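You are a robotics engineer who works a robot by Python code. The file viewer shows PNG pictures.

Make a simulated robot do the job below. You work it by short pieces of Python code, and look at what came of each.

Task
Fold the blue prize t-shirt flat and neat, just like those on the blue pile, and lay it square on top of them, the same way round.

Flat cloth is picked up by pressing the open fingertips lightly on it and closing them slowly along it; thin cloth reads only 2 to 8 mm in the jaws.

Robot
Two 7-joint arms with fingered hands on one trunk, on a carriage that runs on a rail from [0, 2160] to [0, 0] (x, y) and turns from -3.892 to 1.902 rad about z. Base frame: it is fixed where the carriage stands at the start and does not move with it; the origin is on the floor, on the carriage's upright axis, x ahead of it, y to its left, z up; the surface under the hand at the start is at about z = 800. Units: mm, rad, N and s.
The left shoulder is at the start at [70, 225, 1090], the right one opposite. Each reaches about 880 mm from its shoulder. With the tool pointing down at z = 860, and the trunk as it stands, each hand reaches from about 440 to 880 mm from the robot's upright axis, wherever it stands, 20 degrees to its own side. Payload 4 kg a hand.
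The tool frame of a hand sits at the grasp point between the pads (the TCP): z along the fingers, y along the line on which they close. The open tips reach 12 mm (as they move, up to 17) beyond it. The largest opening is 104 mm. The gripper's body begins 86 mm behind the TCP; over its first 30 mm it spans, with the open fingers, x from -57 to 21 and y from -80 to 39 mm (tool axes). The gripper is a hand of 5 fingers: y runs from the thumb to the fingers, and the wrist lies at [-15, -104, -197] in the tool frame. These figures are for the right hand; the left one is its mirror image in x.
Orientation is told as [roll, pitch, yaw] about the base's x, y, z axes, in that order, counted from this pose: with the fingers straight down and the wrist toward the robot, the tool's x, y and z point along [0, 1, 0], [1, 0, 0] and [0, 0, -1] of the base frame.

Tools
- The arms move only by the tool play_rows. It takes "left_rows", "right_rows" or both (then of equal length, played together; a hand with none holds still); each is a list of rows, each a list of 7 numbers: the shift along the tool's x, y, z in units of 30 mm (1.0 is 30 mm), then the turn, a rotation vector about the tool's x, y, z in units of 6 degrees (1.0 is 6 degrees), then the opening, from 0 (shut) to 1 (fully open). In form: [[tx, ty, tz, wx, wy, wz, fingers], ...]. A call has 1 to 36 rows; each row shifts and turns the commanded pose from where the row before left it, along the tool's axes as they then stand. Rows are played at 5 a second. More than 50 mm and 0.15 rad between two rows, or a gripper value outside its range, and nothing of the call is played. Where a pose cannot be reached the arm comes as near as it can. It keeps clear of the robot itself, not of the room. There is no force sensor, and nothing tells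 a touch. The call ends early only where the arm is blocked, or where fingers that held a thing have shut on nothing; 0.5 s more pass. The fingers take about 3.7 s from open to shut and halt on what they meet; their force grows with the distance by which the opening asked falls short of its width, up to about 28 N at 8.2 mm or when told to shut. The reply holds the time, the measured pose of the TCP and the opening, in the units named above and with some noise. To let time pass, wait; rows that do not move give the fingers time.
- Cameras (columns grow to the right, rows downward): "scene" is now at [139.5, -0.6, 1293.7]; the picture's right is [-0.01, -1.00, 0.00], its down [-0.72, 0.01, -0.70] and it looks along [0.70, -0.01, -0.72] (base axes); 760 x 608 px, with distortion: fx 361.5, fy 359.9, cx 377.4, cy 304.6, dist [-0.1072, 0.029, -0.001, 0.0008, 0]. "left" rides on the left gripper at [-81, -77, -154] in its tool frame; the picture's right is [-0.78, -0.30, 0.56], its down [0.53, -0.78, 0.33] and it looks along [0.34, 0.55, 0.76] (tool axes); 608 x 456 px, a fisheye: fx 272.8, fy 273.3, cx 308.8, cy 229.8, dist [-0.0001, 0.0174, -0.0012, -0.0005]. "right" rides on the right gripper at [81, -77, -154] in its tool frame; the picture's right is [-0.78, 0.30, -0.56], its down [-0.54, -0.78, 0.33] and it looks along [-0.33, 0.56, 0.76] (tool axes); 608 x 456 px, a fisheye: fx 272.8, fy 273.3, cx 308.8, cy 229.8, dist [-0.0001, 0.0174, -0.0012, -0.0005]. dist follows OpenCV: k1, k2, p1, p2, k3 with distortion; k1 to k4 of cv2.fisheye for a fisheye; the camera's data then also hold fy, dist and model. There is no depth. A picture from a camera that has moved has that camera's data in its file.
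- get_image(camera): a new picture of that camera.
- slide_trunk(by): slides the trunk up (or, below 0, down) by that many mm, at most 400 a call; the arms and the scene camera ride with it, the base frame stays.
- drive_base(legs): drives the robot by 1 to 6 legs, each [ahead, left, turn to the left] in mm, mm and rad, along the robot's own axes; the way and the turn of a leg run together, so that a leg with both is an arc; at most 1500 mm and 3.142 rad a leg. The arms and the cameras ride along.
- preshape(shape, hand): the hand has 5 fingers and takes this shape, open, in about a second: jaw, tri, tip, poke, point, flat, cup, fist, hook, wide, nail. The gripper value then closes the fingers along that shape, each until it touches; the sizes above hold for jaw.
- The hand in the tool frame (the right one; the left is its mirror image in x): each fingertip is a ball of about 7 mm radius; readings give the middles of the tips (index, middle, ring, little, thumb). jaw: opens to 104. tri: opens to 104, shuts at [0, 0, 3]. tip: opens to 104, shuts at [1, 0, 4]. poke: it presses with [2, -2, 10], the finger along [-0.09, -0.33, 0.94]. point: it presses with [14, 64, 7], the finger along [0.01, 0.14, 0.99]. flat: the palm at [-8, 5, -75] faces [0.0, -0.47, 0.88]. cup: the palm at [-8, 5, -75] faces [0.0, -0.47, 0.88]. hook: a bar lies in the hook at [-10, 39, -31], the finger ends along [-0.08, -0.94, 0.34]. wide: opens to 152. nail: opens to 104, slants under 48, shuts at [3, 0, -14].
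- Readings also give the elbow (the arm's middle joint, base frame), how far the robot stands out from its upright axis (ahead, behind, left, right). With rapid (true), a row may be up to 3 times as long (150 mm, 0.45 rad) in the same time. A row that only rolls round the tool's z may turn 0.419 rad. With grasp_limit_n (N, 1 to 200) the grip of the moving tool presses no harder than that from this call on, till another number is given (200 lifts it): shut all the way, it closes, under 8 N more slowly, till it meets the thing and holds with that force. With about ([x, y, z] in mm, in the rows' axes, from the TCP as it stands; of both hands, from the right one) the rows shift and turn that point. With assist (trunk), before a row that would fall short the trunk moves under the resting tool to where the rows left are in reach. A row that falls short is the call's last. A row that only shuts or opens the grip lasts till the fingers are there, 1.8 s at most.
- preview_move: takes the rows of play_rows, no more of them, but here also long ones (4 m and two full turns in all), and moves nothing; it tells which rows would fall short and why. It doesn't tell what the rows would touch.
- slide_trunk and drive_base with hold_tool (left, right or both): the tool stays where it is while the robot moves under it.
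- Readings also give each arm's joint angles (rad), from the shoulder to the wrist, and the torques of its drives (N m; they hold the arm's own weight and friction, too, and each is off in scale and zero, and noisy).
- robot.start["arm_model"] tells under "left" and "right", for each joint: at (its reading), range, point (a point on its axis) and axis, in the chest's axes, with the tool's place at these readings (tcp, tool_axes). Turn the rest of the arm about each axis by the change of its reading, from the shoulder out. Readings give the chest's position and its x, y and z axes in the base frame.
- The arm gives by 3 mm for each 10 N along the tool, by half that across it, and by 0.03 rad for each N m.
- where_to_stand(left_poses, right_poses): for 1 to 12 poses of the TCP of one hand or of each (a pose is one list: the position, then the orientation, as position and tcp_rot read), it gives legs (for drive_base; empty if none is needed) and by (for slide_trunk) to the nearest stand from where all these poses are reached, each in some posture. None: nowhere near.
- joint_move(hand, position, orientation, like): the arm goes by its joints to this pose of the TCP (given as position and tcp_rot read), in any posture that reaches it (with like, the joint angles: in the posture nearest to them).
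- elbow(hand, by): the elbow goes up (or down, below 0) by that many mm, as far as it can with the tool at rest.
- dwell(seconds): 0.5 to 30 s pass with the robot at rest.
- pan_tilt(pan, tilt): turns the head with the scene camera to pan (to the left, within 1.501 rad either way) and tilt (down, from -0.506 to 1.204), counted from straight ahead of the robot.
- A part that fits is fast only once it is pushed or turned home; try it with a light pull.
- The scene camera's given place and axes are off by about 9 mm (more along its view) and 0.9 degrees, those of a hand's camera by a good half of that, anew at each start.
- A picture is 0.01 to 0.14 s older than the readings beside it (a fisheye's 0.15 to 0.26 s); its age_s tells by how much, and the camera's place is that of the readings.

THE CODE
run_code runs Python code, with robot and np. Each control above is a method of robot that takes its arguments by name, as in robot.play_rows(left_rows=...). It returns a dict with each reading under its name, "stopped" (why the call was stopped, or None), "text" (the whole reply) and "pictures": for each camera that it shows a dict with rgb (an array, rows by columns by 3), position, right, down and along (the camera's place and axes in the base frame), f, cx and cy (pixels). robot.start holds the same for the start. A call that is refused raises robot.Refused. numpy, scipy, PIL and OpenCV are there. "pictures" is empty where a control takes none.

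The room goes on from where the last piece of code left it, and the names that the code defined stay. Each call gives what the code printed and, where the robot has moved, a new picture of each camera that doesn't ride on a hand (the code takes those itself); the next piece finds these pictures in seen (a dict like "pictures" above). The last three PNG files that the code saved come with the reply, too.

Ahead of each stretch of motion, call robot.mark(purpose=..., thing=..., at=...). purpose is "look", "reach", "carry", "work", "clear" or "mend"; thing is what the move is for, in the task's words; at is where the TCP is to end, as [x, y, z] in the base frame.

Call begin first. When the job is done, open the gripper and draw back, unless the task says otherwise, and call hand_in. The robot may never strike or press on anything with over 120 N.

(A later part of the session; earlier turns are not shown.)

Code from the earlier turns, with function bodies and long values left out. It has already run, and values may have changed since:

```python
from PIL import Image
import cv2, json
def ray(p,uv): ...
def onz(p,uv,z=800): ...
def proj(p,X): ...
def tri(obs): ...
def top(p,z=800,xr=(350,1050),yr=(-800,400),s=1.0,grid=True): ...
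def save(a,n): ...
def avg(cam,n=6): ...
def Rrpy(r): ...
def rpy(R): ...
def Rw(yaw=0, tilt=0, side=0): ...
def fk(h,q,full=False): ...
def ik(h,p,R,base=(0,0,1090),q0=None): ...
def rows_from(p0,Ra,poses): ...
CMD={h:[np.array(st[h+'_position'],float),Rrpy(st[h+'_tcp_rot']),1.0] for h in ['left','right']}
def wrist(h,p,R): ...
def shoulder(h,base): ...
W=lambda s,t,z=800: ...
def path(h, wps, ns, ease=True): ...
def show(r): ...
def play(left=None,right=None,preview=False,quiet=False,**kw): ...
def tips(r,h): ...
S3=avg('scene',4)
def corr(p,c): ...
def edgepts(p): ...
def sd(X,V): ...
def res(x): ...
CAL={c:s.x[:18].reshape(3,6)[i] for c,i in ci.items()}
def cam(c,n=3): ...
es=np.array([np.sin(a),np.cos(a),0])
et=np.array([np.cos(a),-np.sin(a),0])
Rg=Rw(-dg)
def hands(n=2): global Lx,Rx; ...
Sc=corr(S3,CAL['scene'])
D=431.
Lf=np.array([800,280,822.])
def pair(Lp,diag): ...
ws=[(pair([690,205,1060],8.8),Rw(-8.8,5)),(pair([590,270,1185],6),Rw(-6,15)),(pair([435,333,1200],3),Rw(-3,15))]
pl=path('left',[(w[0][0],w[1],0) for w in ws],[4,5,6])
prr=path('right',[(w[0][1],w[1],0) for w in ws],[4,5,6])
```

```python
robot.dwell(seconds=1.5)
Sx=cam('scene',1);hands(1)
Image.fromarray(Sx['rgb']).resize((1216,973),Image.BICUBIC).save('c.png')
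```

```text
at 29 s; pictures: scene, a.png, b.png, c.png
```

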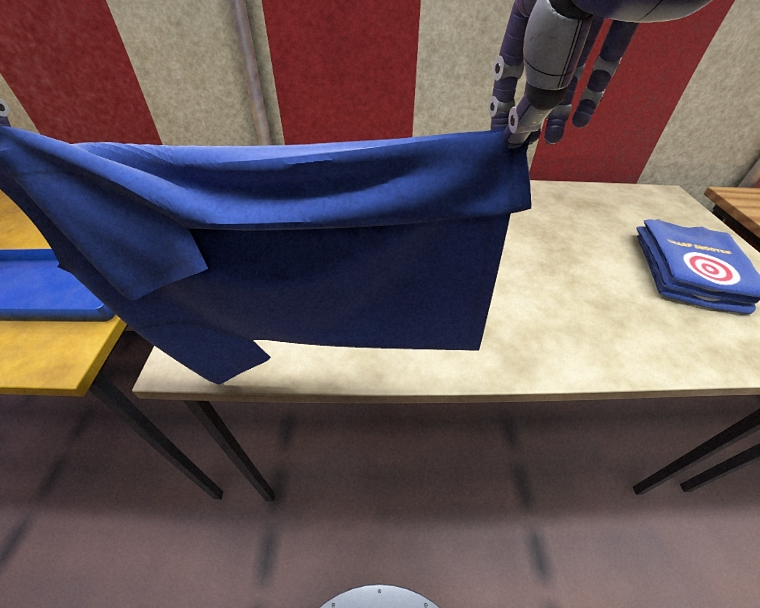

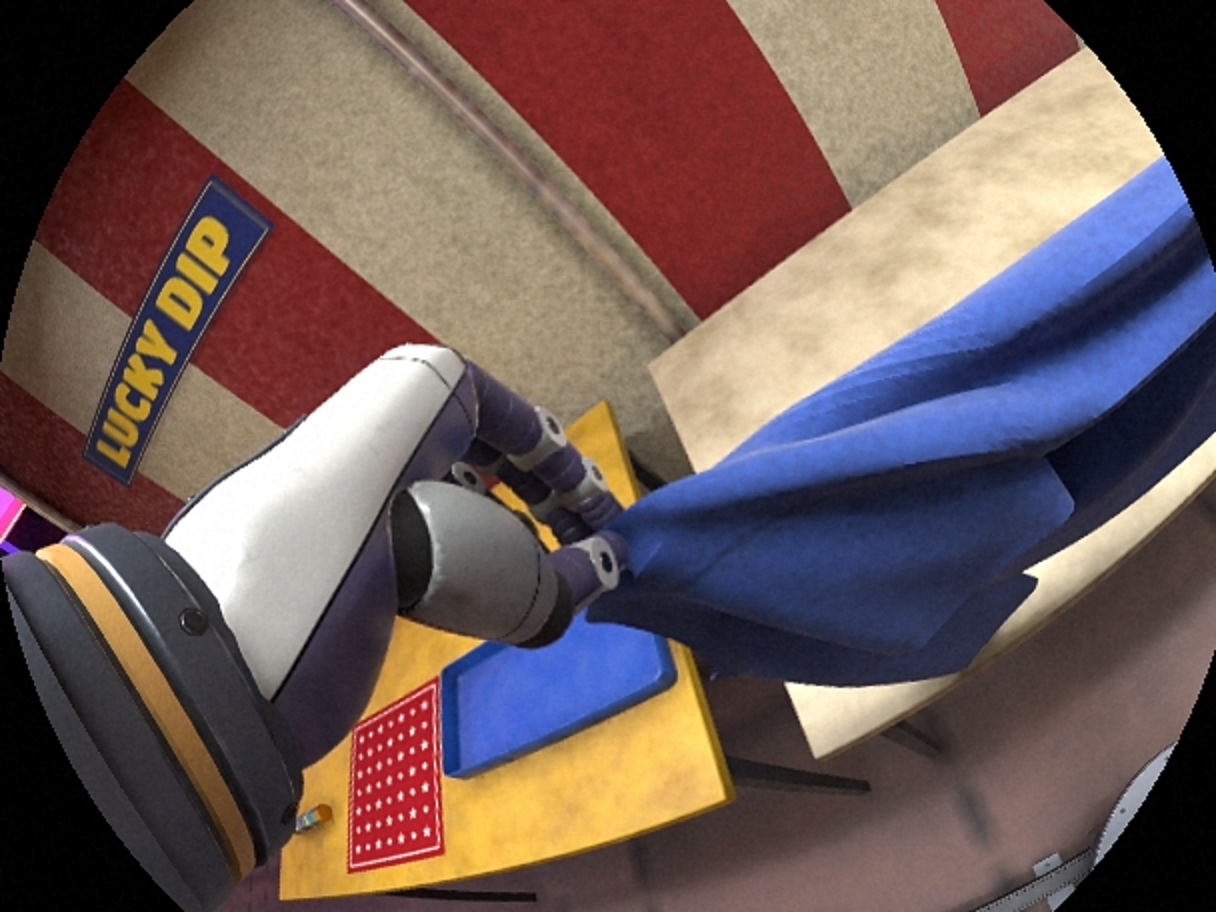

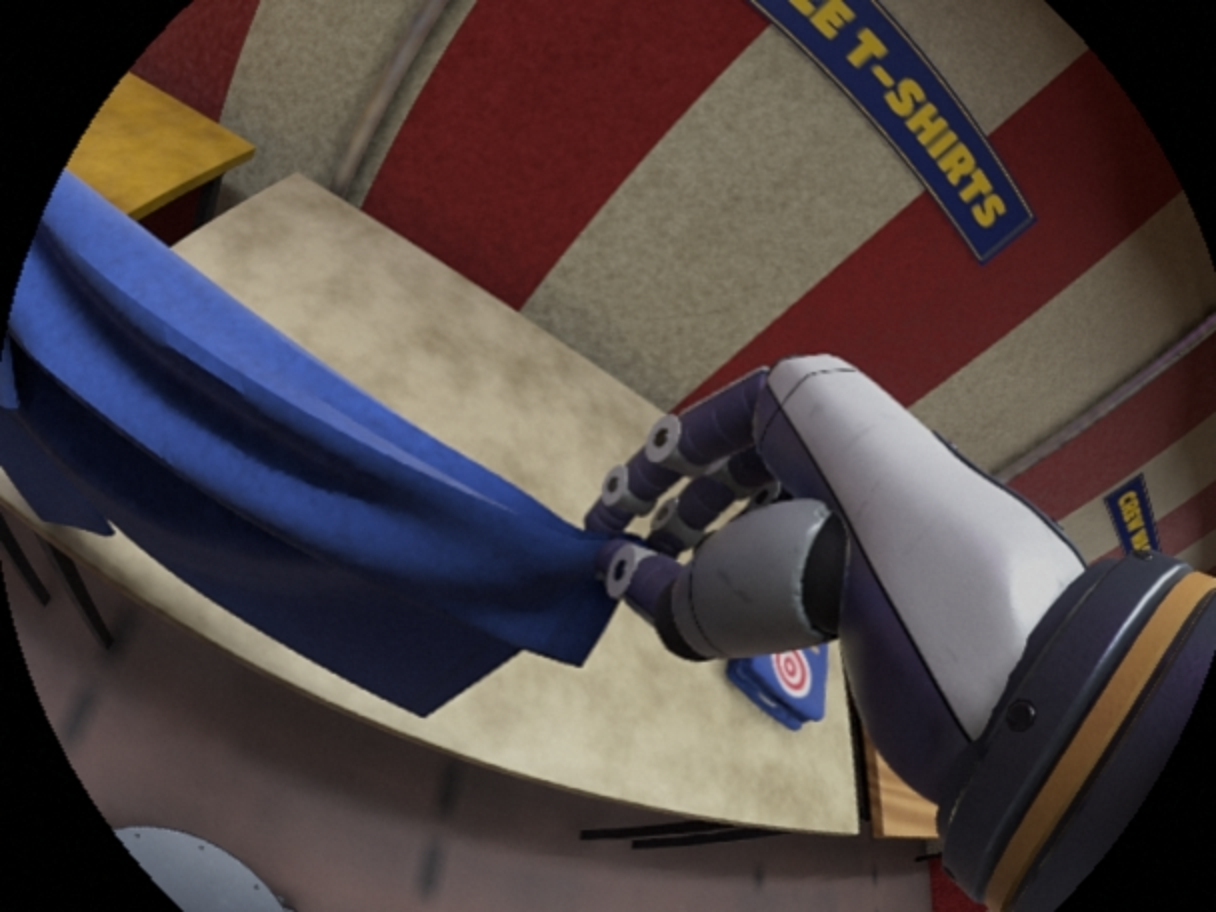

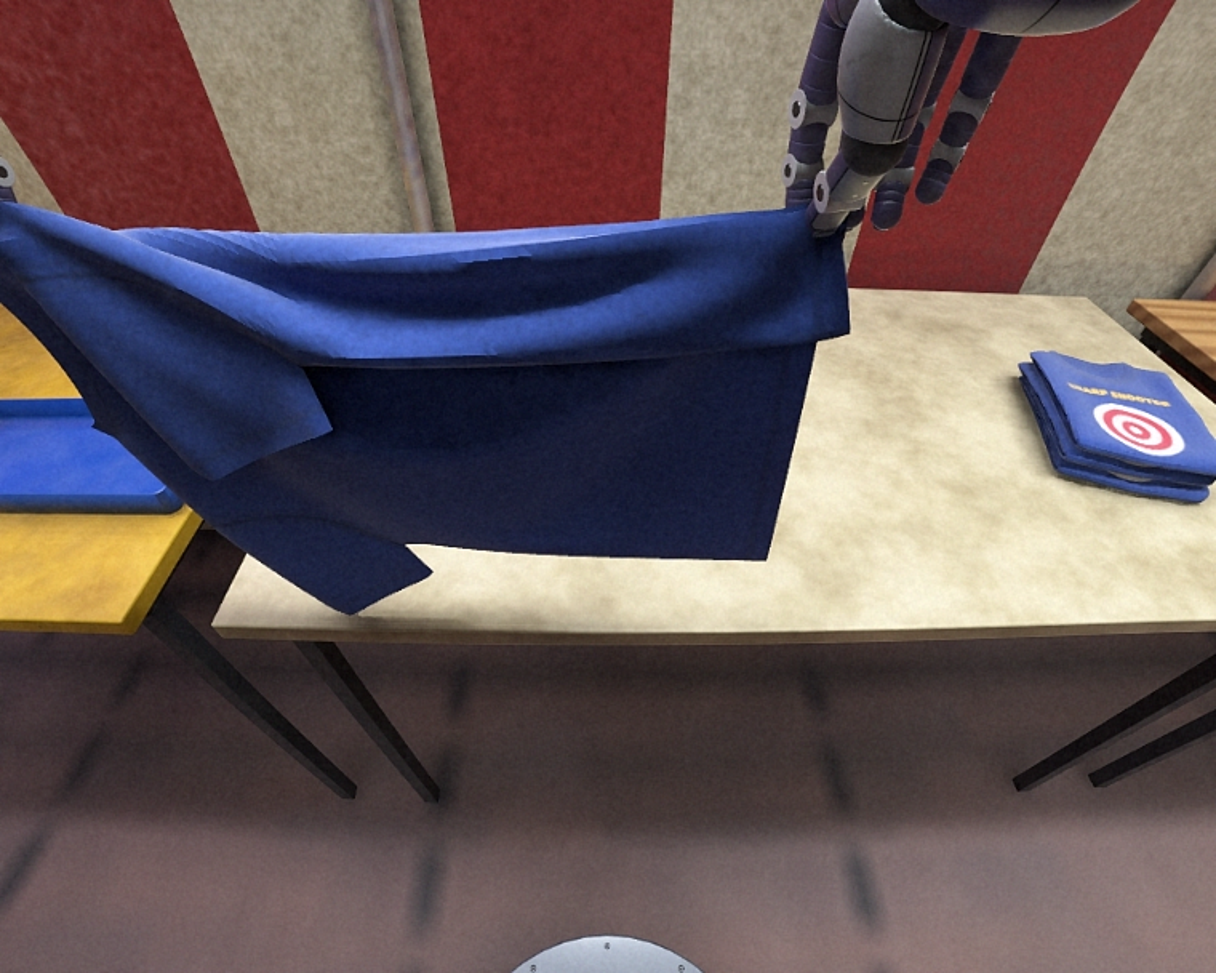

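```python
ws=[(pair([455,330,1160],3.5),Rw(-3.5,14)),(pair([560,315,1058],7),Rw(-7,10)),(pair([720,292,905],8.8),Rw(-8.8,3)),(pair([802,280,824],8.8),Rw(-8.8,0))]
ns=[2,4,6,5]
pl=path('left',[(w[0][0],w[1],0) for w in ws],ns);prr=path('right',[(w[0][1],w[1],0) for w in ws],ns)
r=play(pl,prr,preview=True)
if 'every row' in r['text']:
    robot.mark(purpose='work',thing='the blue prize t-shirt (lay face down, first side fold)',at=[float(v) for v in prr[-1][0]])
    r=play(pl,prr)
    hands(1)
```

```text
left_rows 17 max mm 43.7 max rad 0.025
right_rows 17 max mm 41.8 max rad 0.025
every row is in reach
left [801.8 279.7 824.5] err [-0.2 -0.3  0.5] rot [-0.002 -0.002 -0.001] open 7.5 q [1.297, 0.393, -0.997, 0.625, 1.056, -0.977, -0.014]
right [ 736.4 -146.3  824.2] err [ 0.3 -0.4  0.2] rot [ 0.005 -0.001  0.004] open 1.7 q [1.585, 0.417, -1.826, 1.182, 1.086, -0.995, 1.143]
t 32.4 stopped None chest [-0.2, 0.0, 1090.7] [-1.5, -0.5, 0.0]
at 32 s; pictures: scene, a.png, b.png
```

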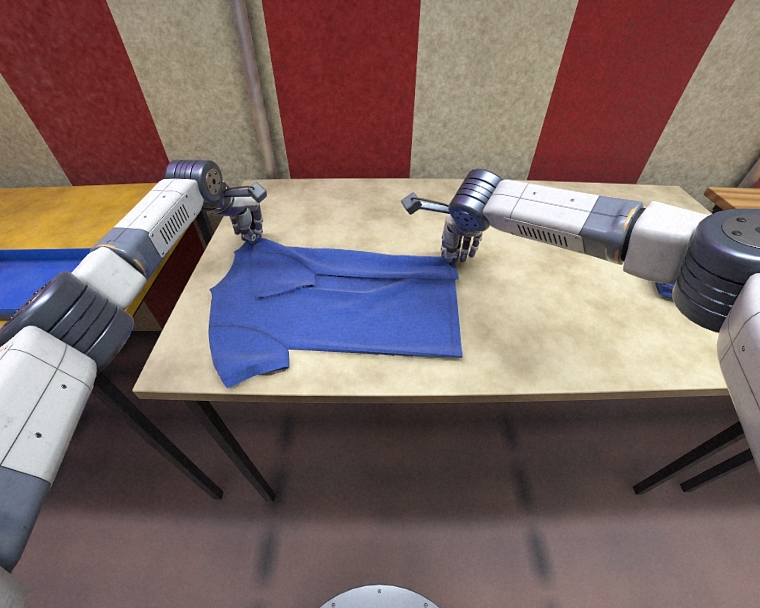

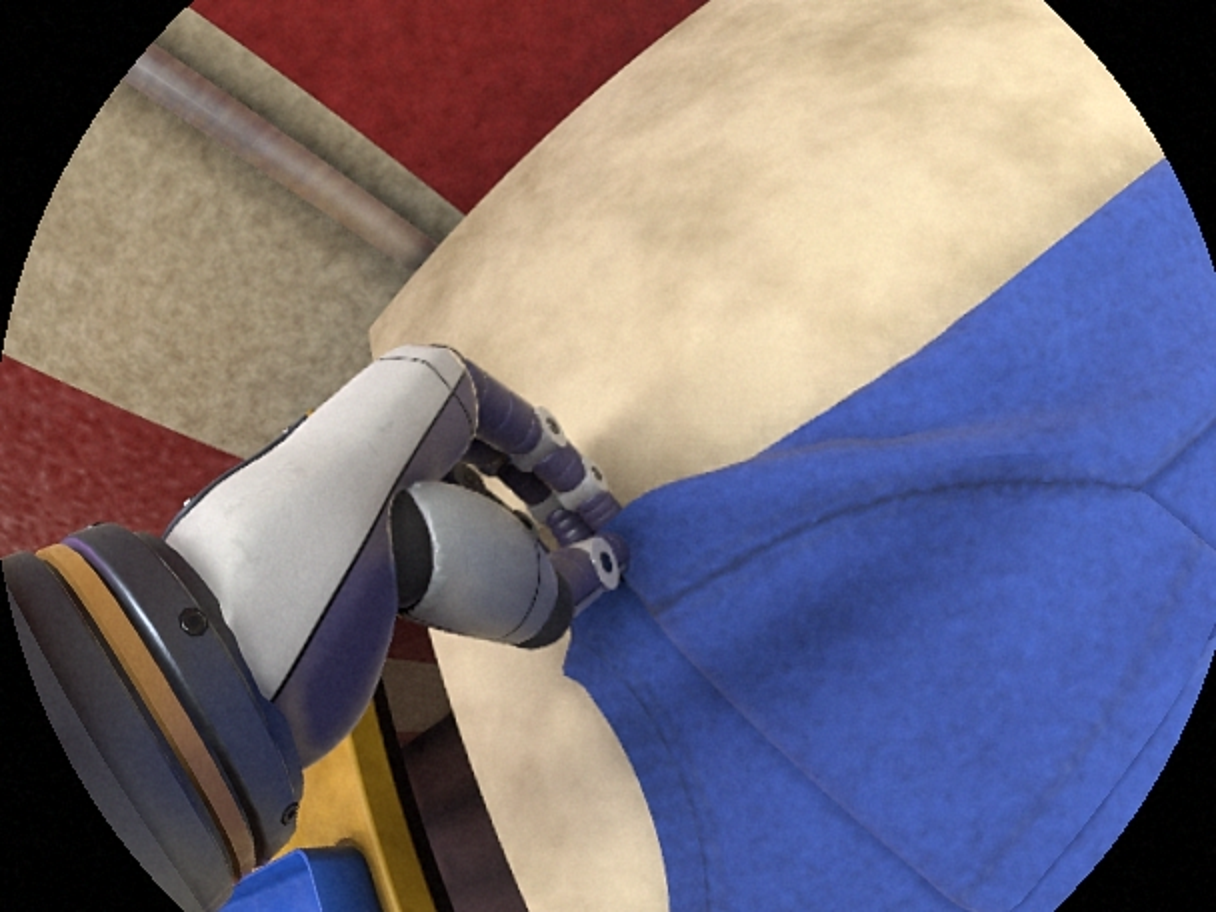

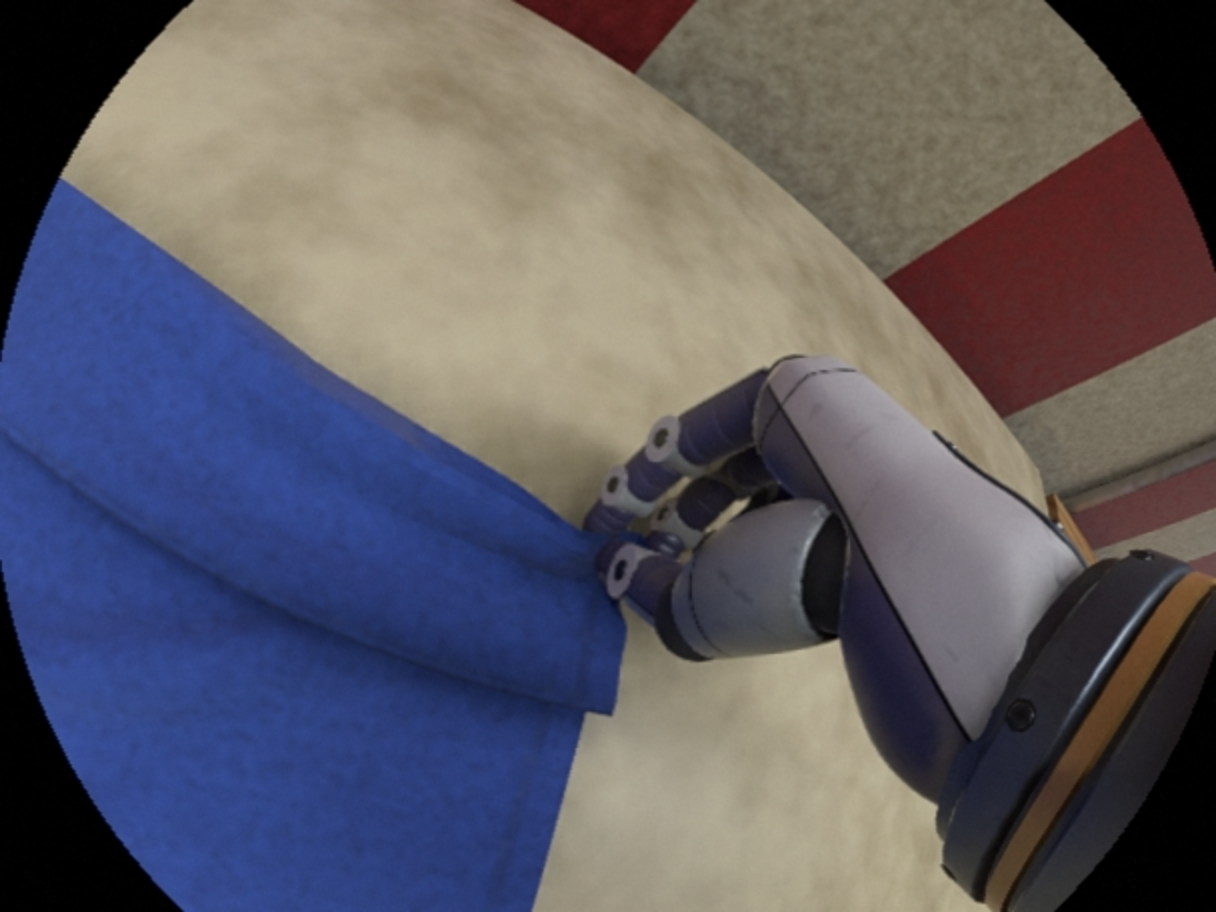

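```python
Sx=cam('scene',3)
save(top(Sx,z=804,xr=(400,900),yr=(-250,420),s=1.8),'c.png')
```

```text
at 32 s; pictures: c.png
```

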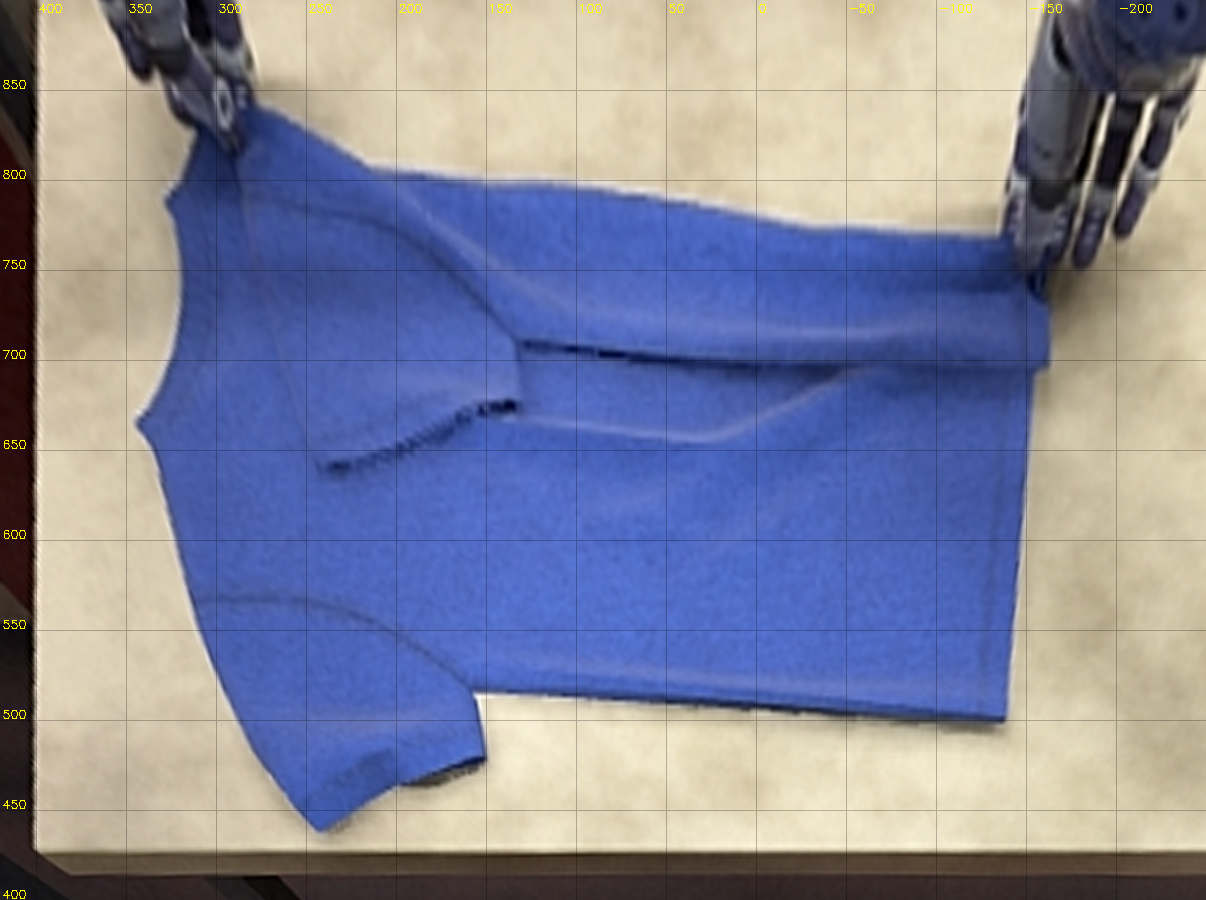

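```python
L0=CMD['left'][0].copy();R0_=CMD['right'][0].copy()
def rel(p0): return [(p0+16*et+[0,0,-5],Rg,0),(p0+18*et+[0,0,-3],Rg,.3),(p0+10*et+[0,0,40],Rg,.36)]
pl=path('left',rel(L0),[3,3,3],ease=False);prr=path('right',rel(R0_),[3,3,3],ease=False)
r=play(pl,prr,preview=True)
if 'every row' in r['text']:
    robot.mark(purpose='work',thing='the blue prize t-shirt (smooth the fold)',at=[float(v) for v in prr[2][0]])
    play(pl[:3],prr[:3],quiet=True)
    robot.mark(purpose='clear',thing='the blue prize t-shirt',at=[float(v) for v in prr[-1][0]])
    r=play(pl[3:],prr[3:])
    hands(1);Sx=cam('scene',3)
    save(top(Sx,z=804,xr=(400,900),yr=(-250,420),s=1.8),'c.png')
```

```text
left_rows 9 max mm 20.7 max rad 0.0
right_rows 9 max mm 20.7 max rad 0.0
every row is in reach
left [812.2 278.8 863. ] err [ 0.3  0.3 -1. ] rot [-0.    -0.002 -0.   ] open 36.2 q [1.377, 0.351, -0.977, 0.539, 1.059, -1.023, -0.056]
right [ 746.6 -148.   863.7] err [ 0.7 -0.5 -0.3] rot [ 0.003 -0.002  0.004] open 35.1 q [1.639, 0.408, -1.799, 1.147, 1.148, -1.035, 1.072]
t 35.7 stopped None chest [0.5, 0.1, 1091.1] [-1.5, -0.5, 0.0]
at 36 s; pictures: scene, a.png, b.png, c.png
```

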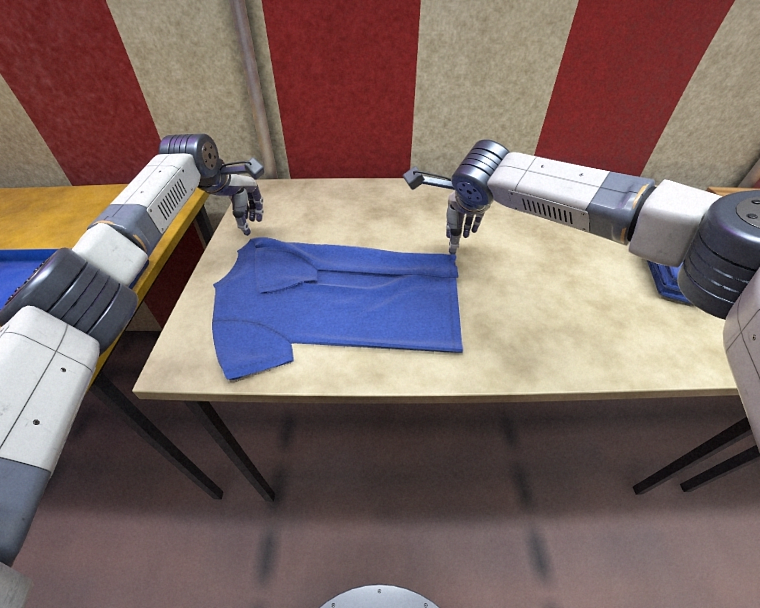

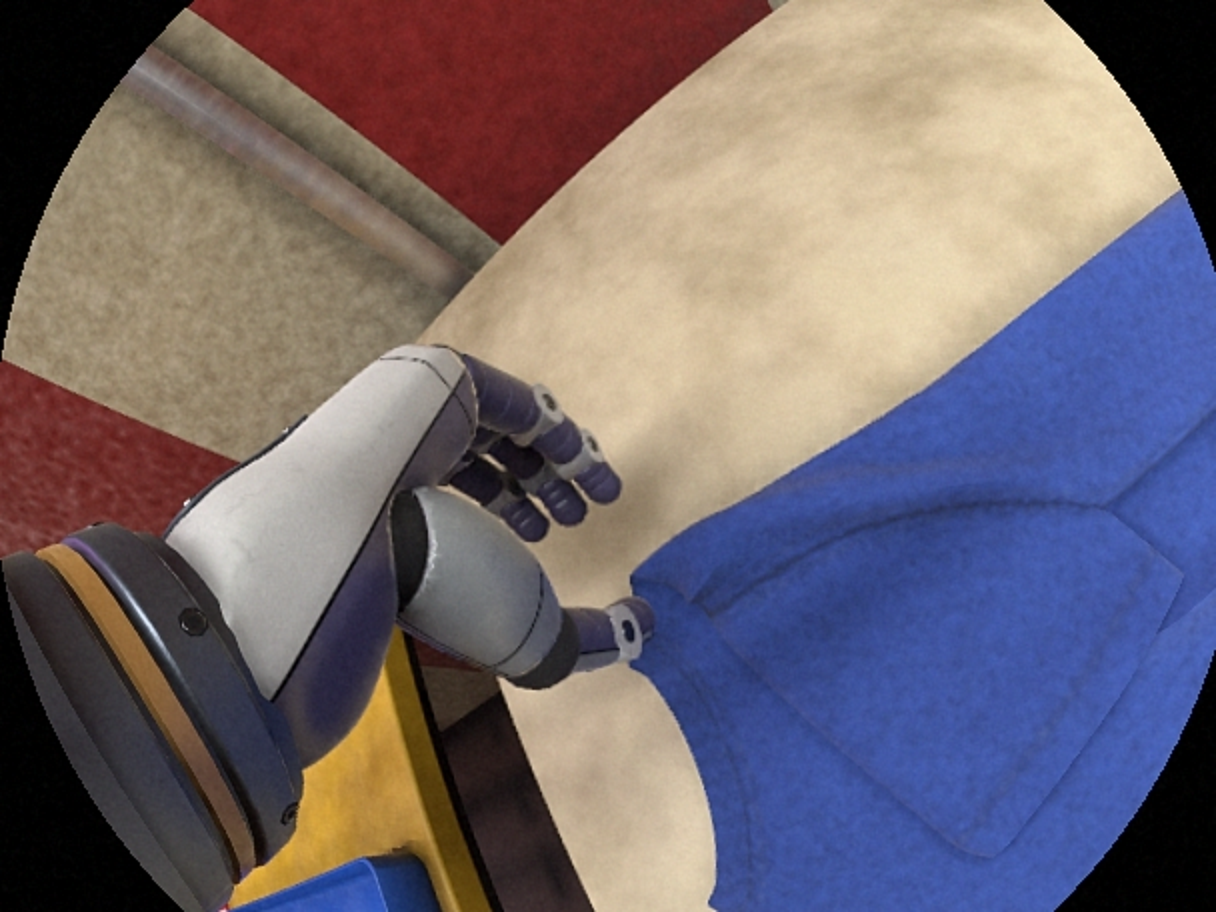

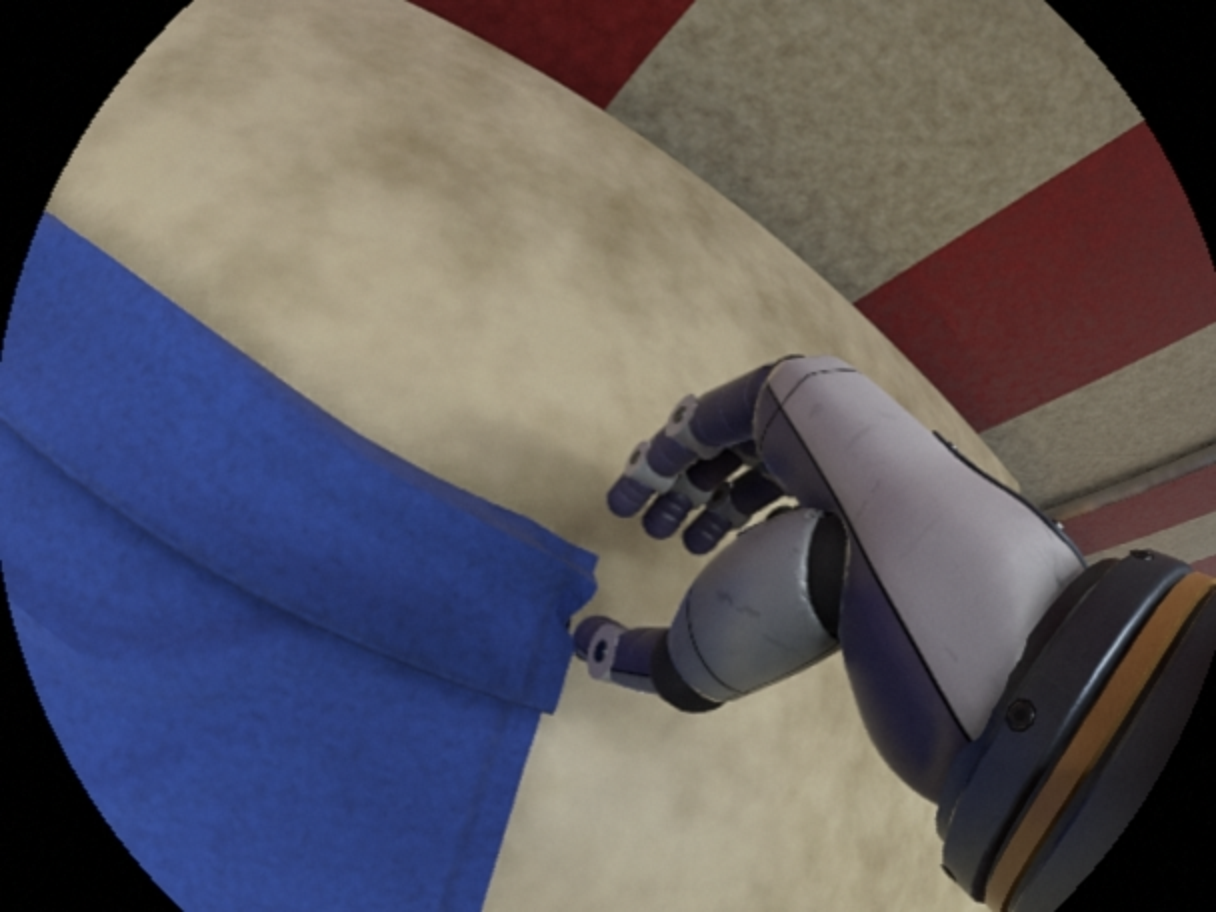

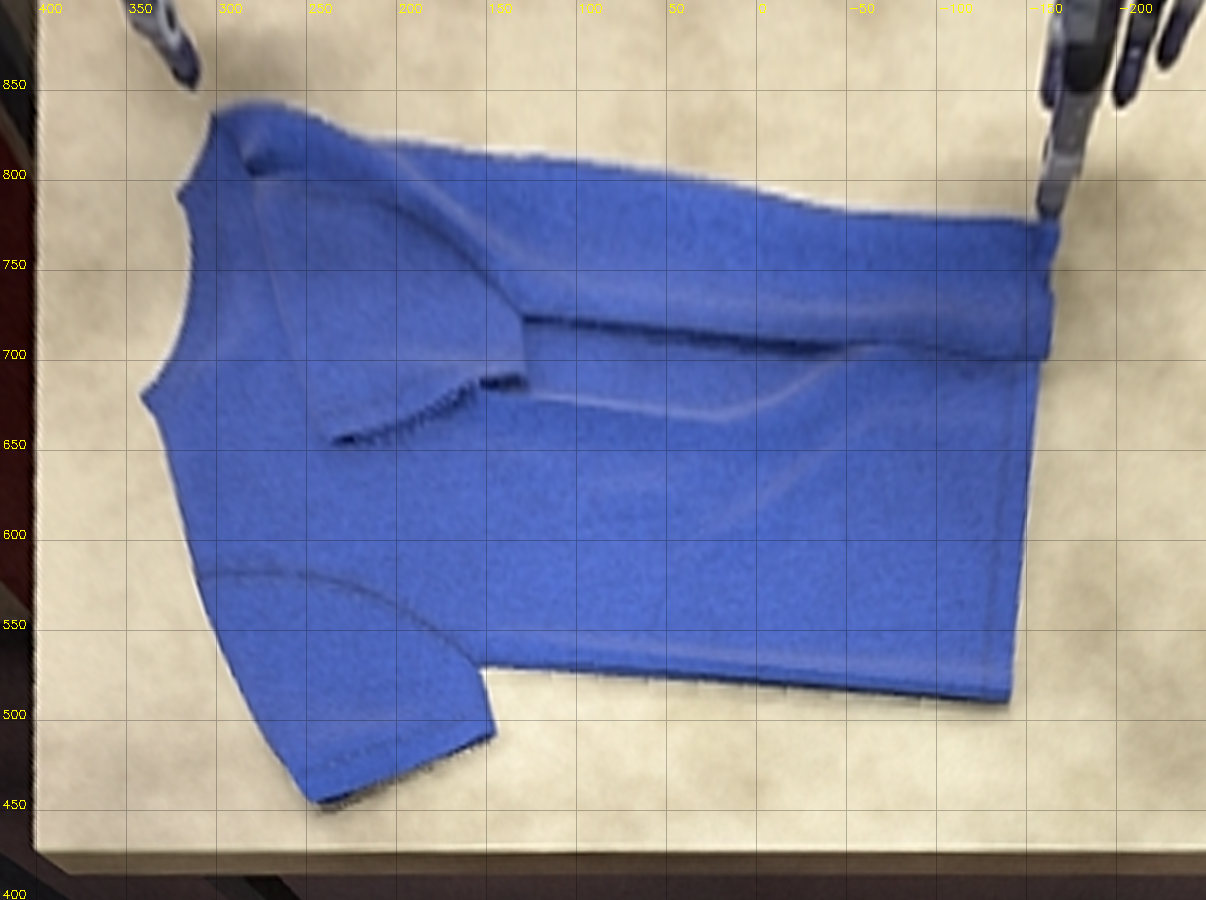

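```python
Lx=cam('left',3);Rx=cam('right',3)
def enh(o,g=1.6):
    o=o.astype(np.float32);b=cv2.GaussianBlur(o,(0,0),20);return np.clip(o+(o-b)*g,0,255).astype(np.uint8)
save(enh(top(Lx,z=804,xr=(400,900),yr=(-250,420),s=1.8)),'a.png')
save(enh(top(Rx,z=804,xr=(400,900),yr=(-250,420),s=1.8)),'b.png')
save(enh(np.array(Image.fromarray(Sx['rgb']).crop((200,220,480,395)).resize((1260,788),Image.BICUBIC))),'c.png')
```

```text
at 36 s; pictures: a.png, b.png, c.png
```

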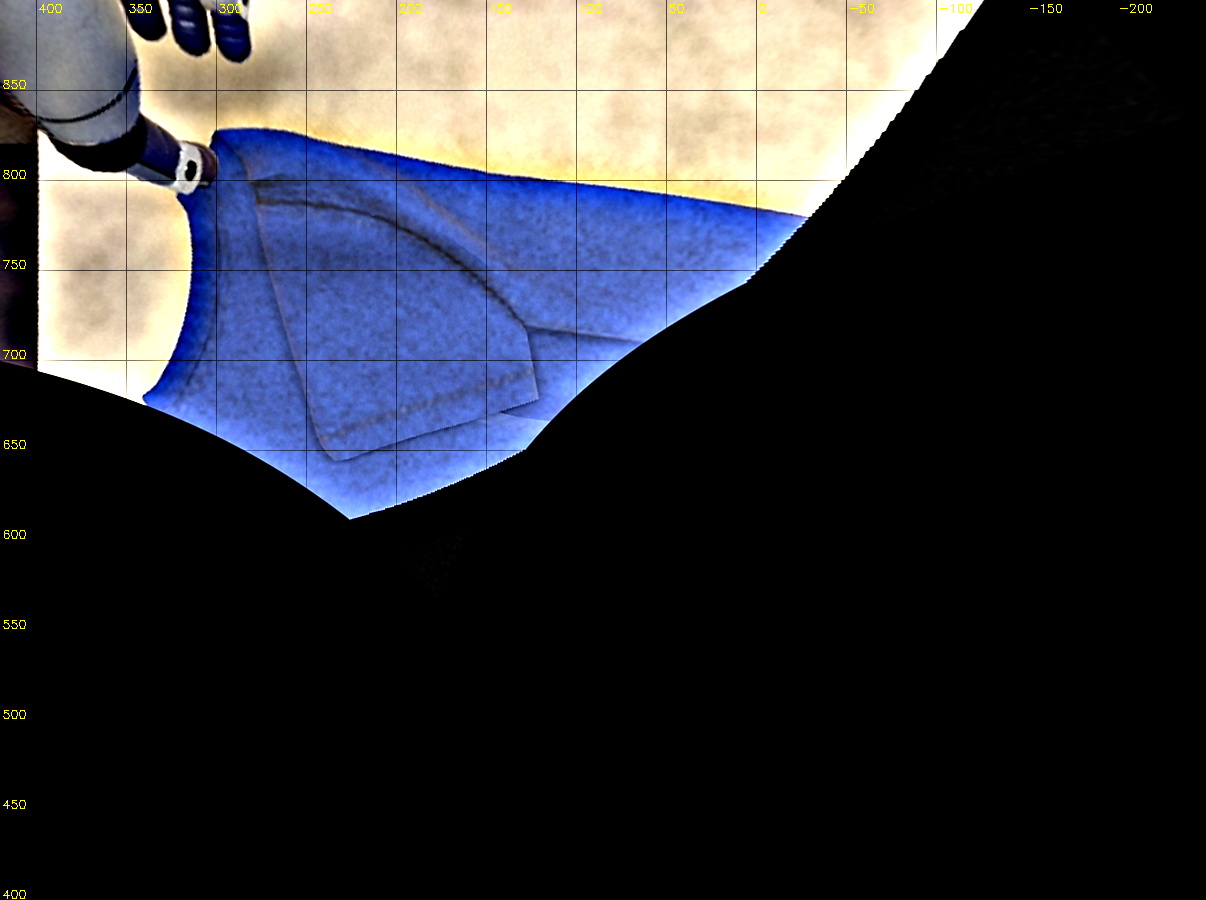

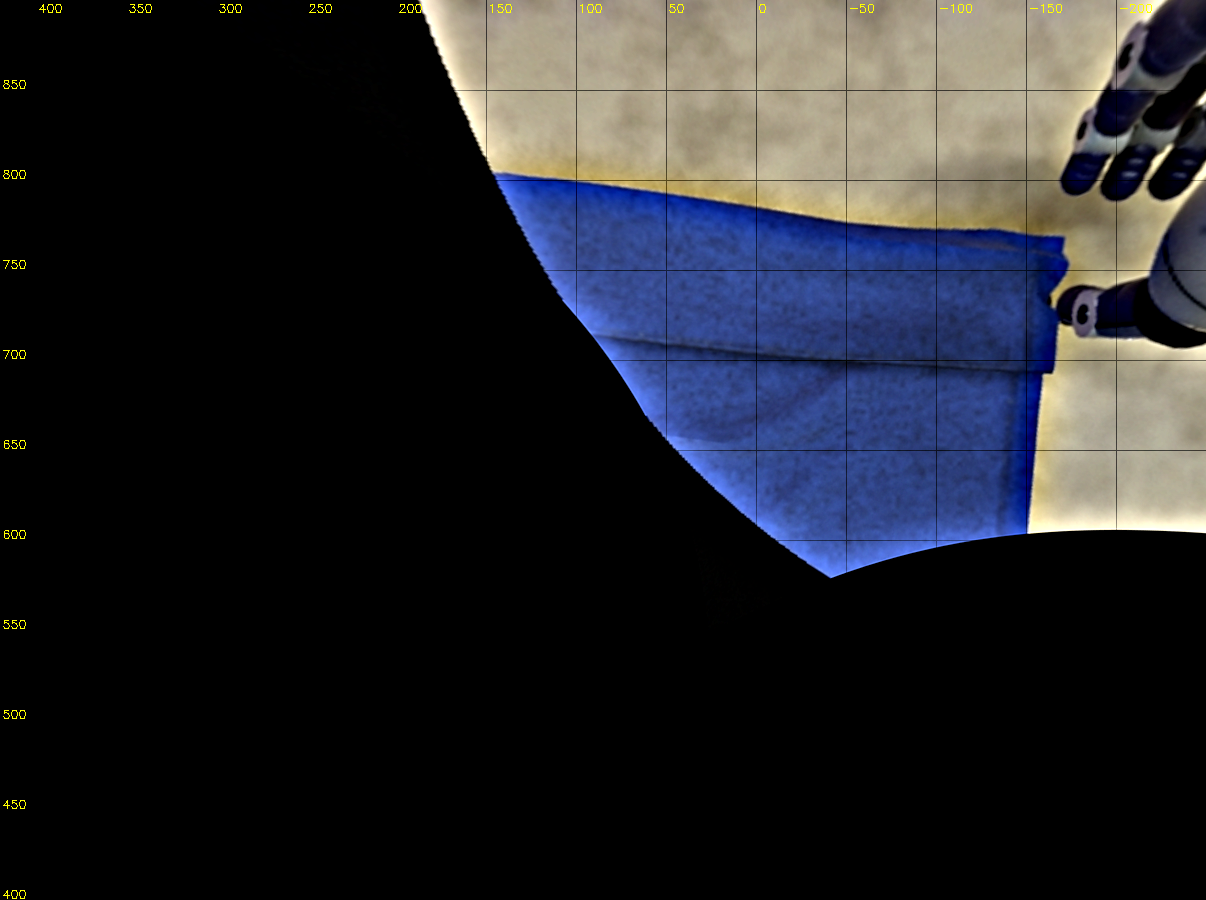

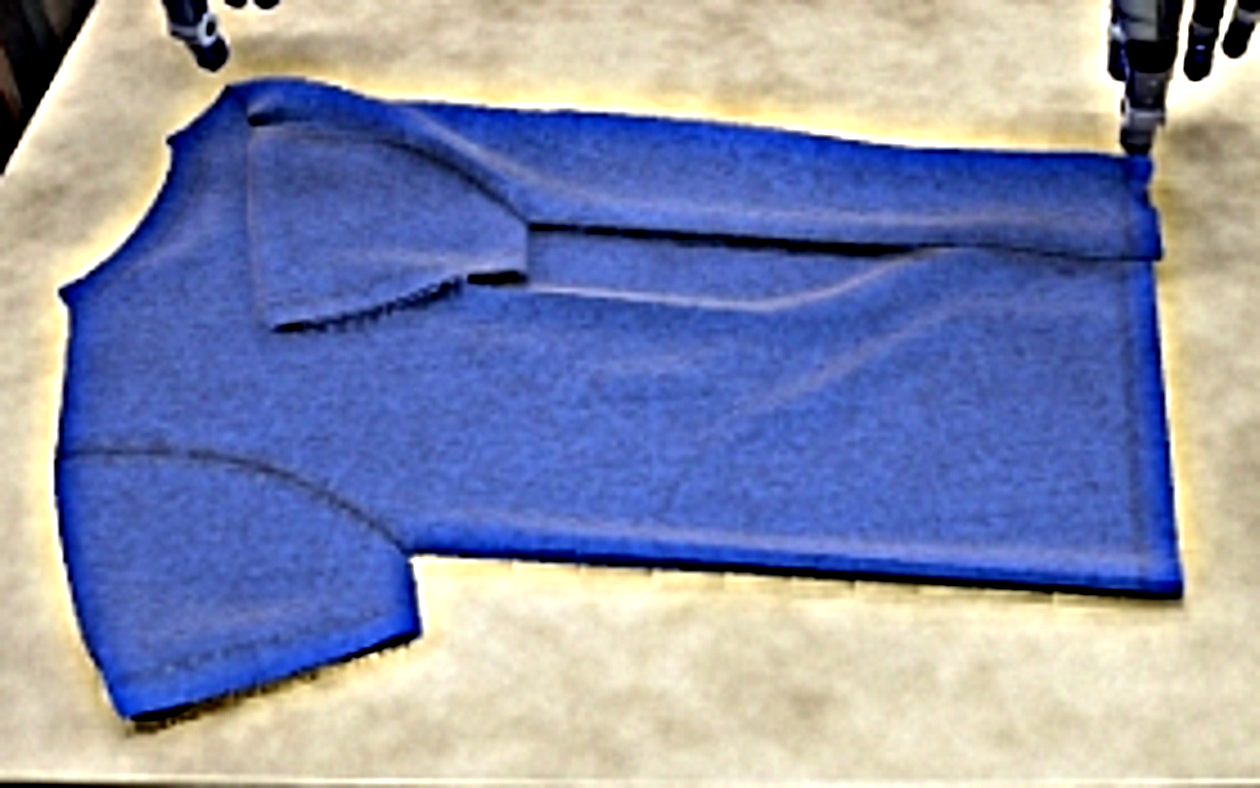

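```python
Rl=Rw(-9,5);Rr=Rw(-7,5)
pl=path('left',[([640,262,885],Rw(-9,3),.28),([474,243,848],Rl,.24)],[5,5]);prr=path('right',[([640,-136,880],Rw(-8,3),.26),([528,-122,848],Rr,.22)],[5,5])
r=play(pl,prr,preview=True)
if 'every row' in r['text']:
    robot.mark(purpose='reach',thing='the blue prize t-shirt (near sleeve and hem corner)',at=[528,-122,812])
    r=play(pl,prr)
    print(r['left_fingertips'],r['right_fingertips'])
    hands(2)
    def marks(o,pts,xr,yr,s,col=(255,0,0)):
        for q in pts: cv2.circle(o,(int((yr[1]-q[1])*s),int((xr[1]-q[0])*s)),int(7*s),col,1)
        return o
    xr=(420,640)
    a_=marks(top(Lx,z=804,xr=xr,yr=(130,330),s=3),tips(r,'left'),xr,(130,330),3)
    b_=marks(top(Rx,z=804,xr=xr,yr=(-200,0),s=3),tips(r,'right'),xr,(-200,0),3)
    save(np.hstack([a_,b_]),'c.png')
```

```text
left_rows 10 max mm 41.1 max rad 0.012
right_rows 10 max mm 28.2 max rad 0.013
every row is in reach
left [473.8 243.  848.4] err [-0.2  0.   0.4] rot [0.003 0.001 0.003] open 25.8 q [0.864, 1.229, -0.995, 2.337, 0.756, -1.199, 0.967]
right [ 527.9 -122.8  847.6] err [-0.1 -0.8 -0.4] rot [0.002 0.003 0.   ] open 24.4 q [1.696, 0.689, -1.899, 2.129, 0.771, -1.363, 1.735]
t 38.1 stopped None chest [0.1, 0.1, 1091.2] [-1.5, -0.5, 0.0]
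[[-5.8, 20.4, 4.2], [10.7, 20.8, 3.8], [27.2, 20.4, -0.3], [43.0, 21.3, -11.9], [-0.7, -21.1, 3.8]] [[5.7, 18.6, 4.3], [-11.1, 19.2, 4.3], [-26.9, 19.4, 0.0], [-43.5, 22.6, -12.2], [-0.2, -20.5, 3.0]]
at 38 s; pictures: scene, a.png, b.png, c.png
```

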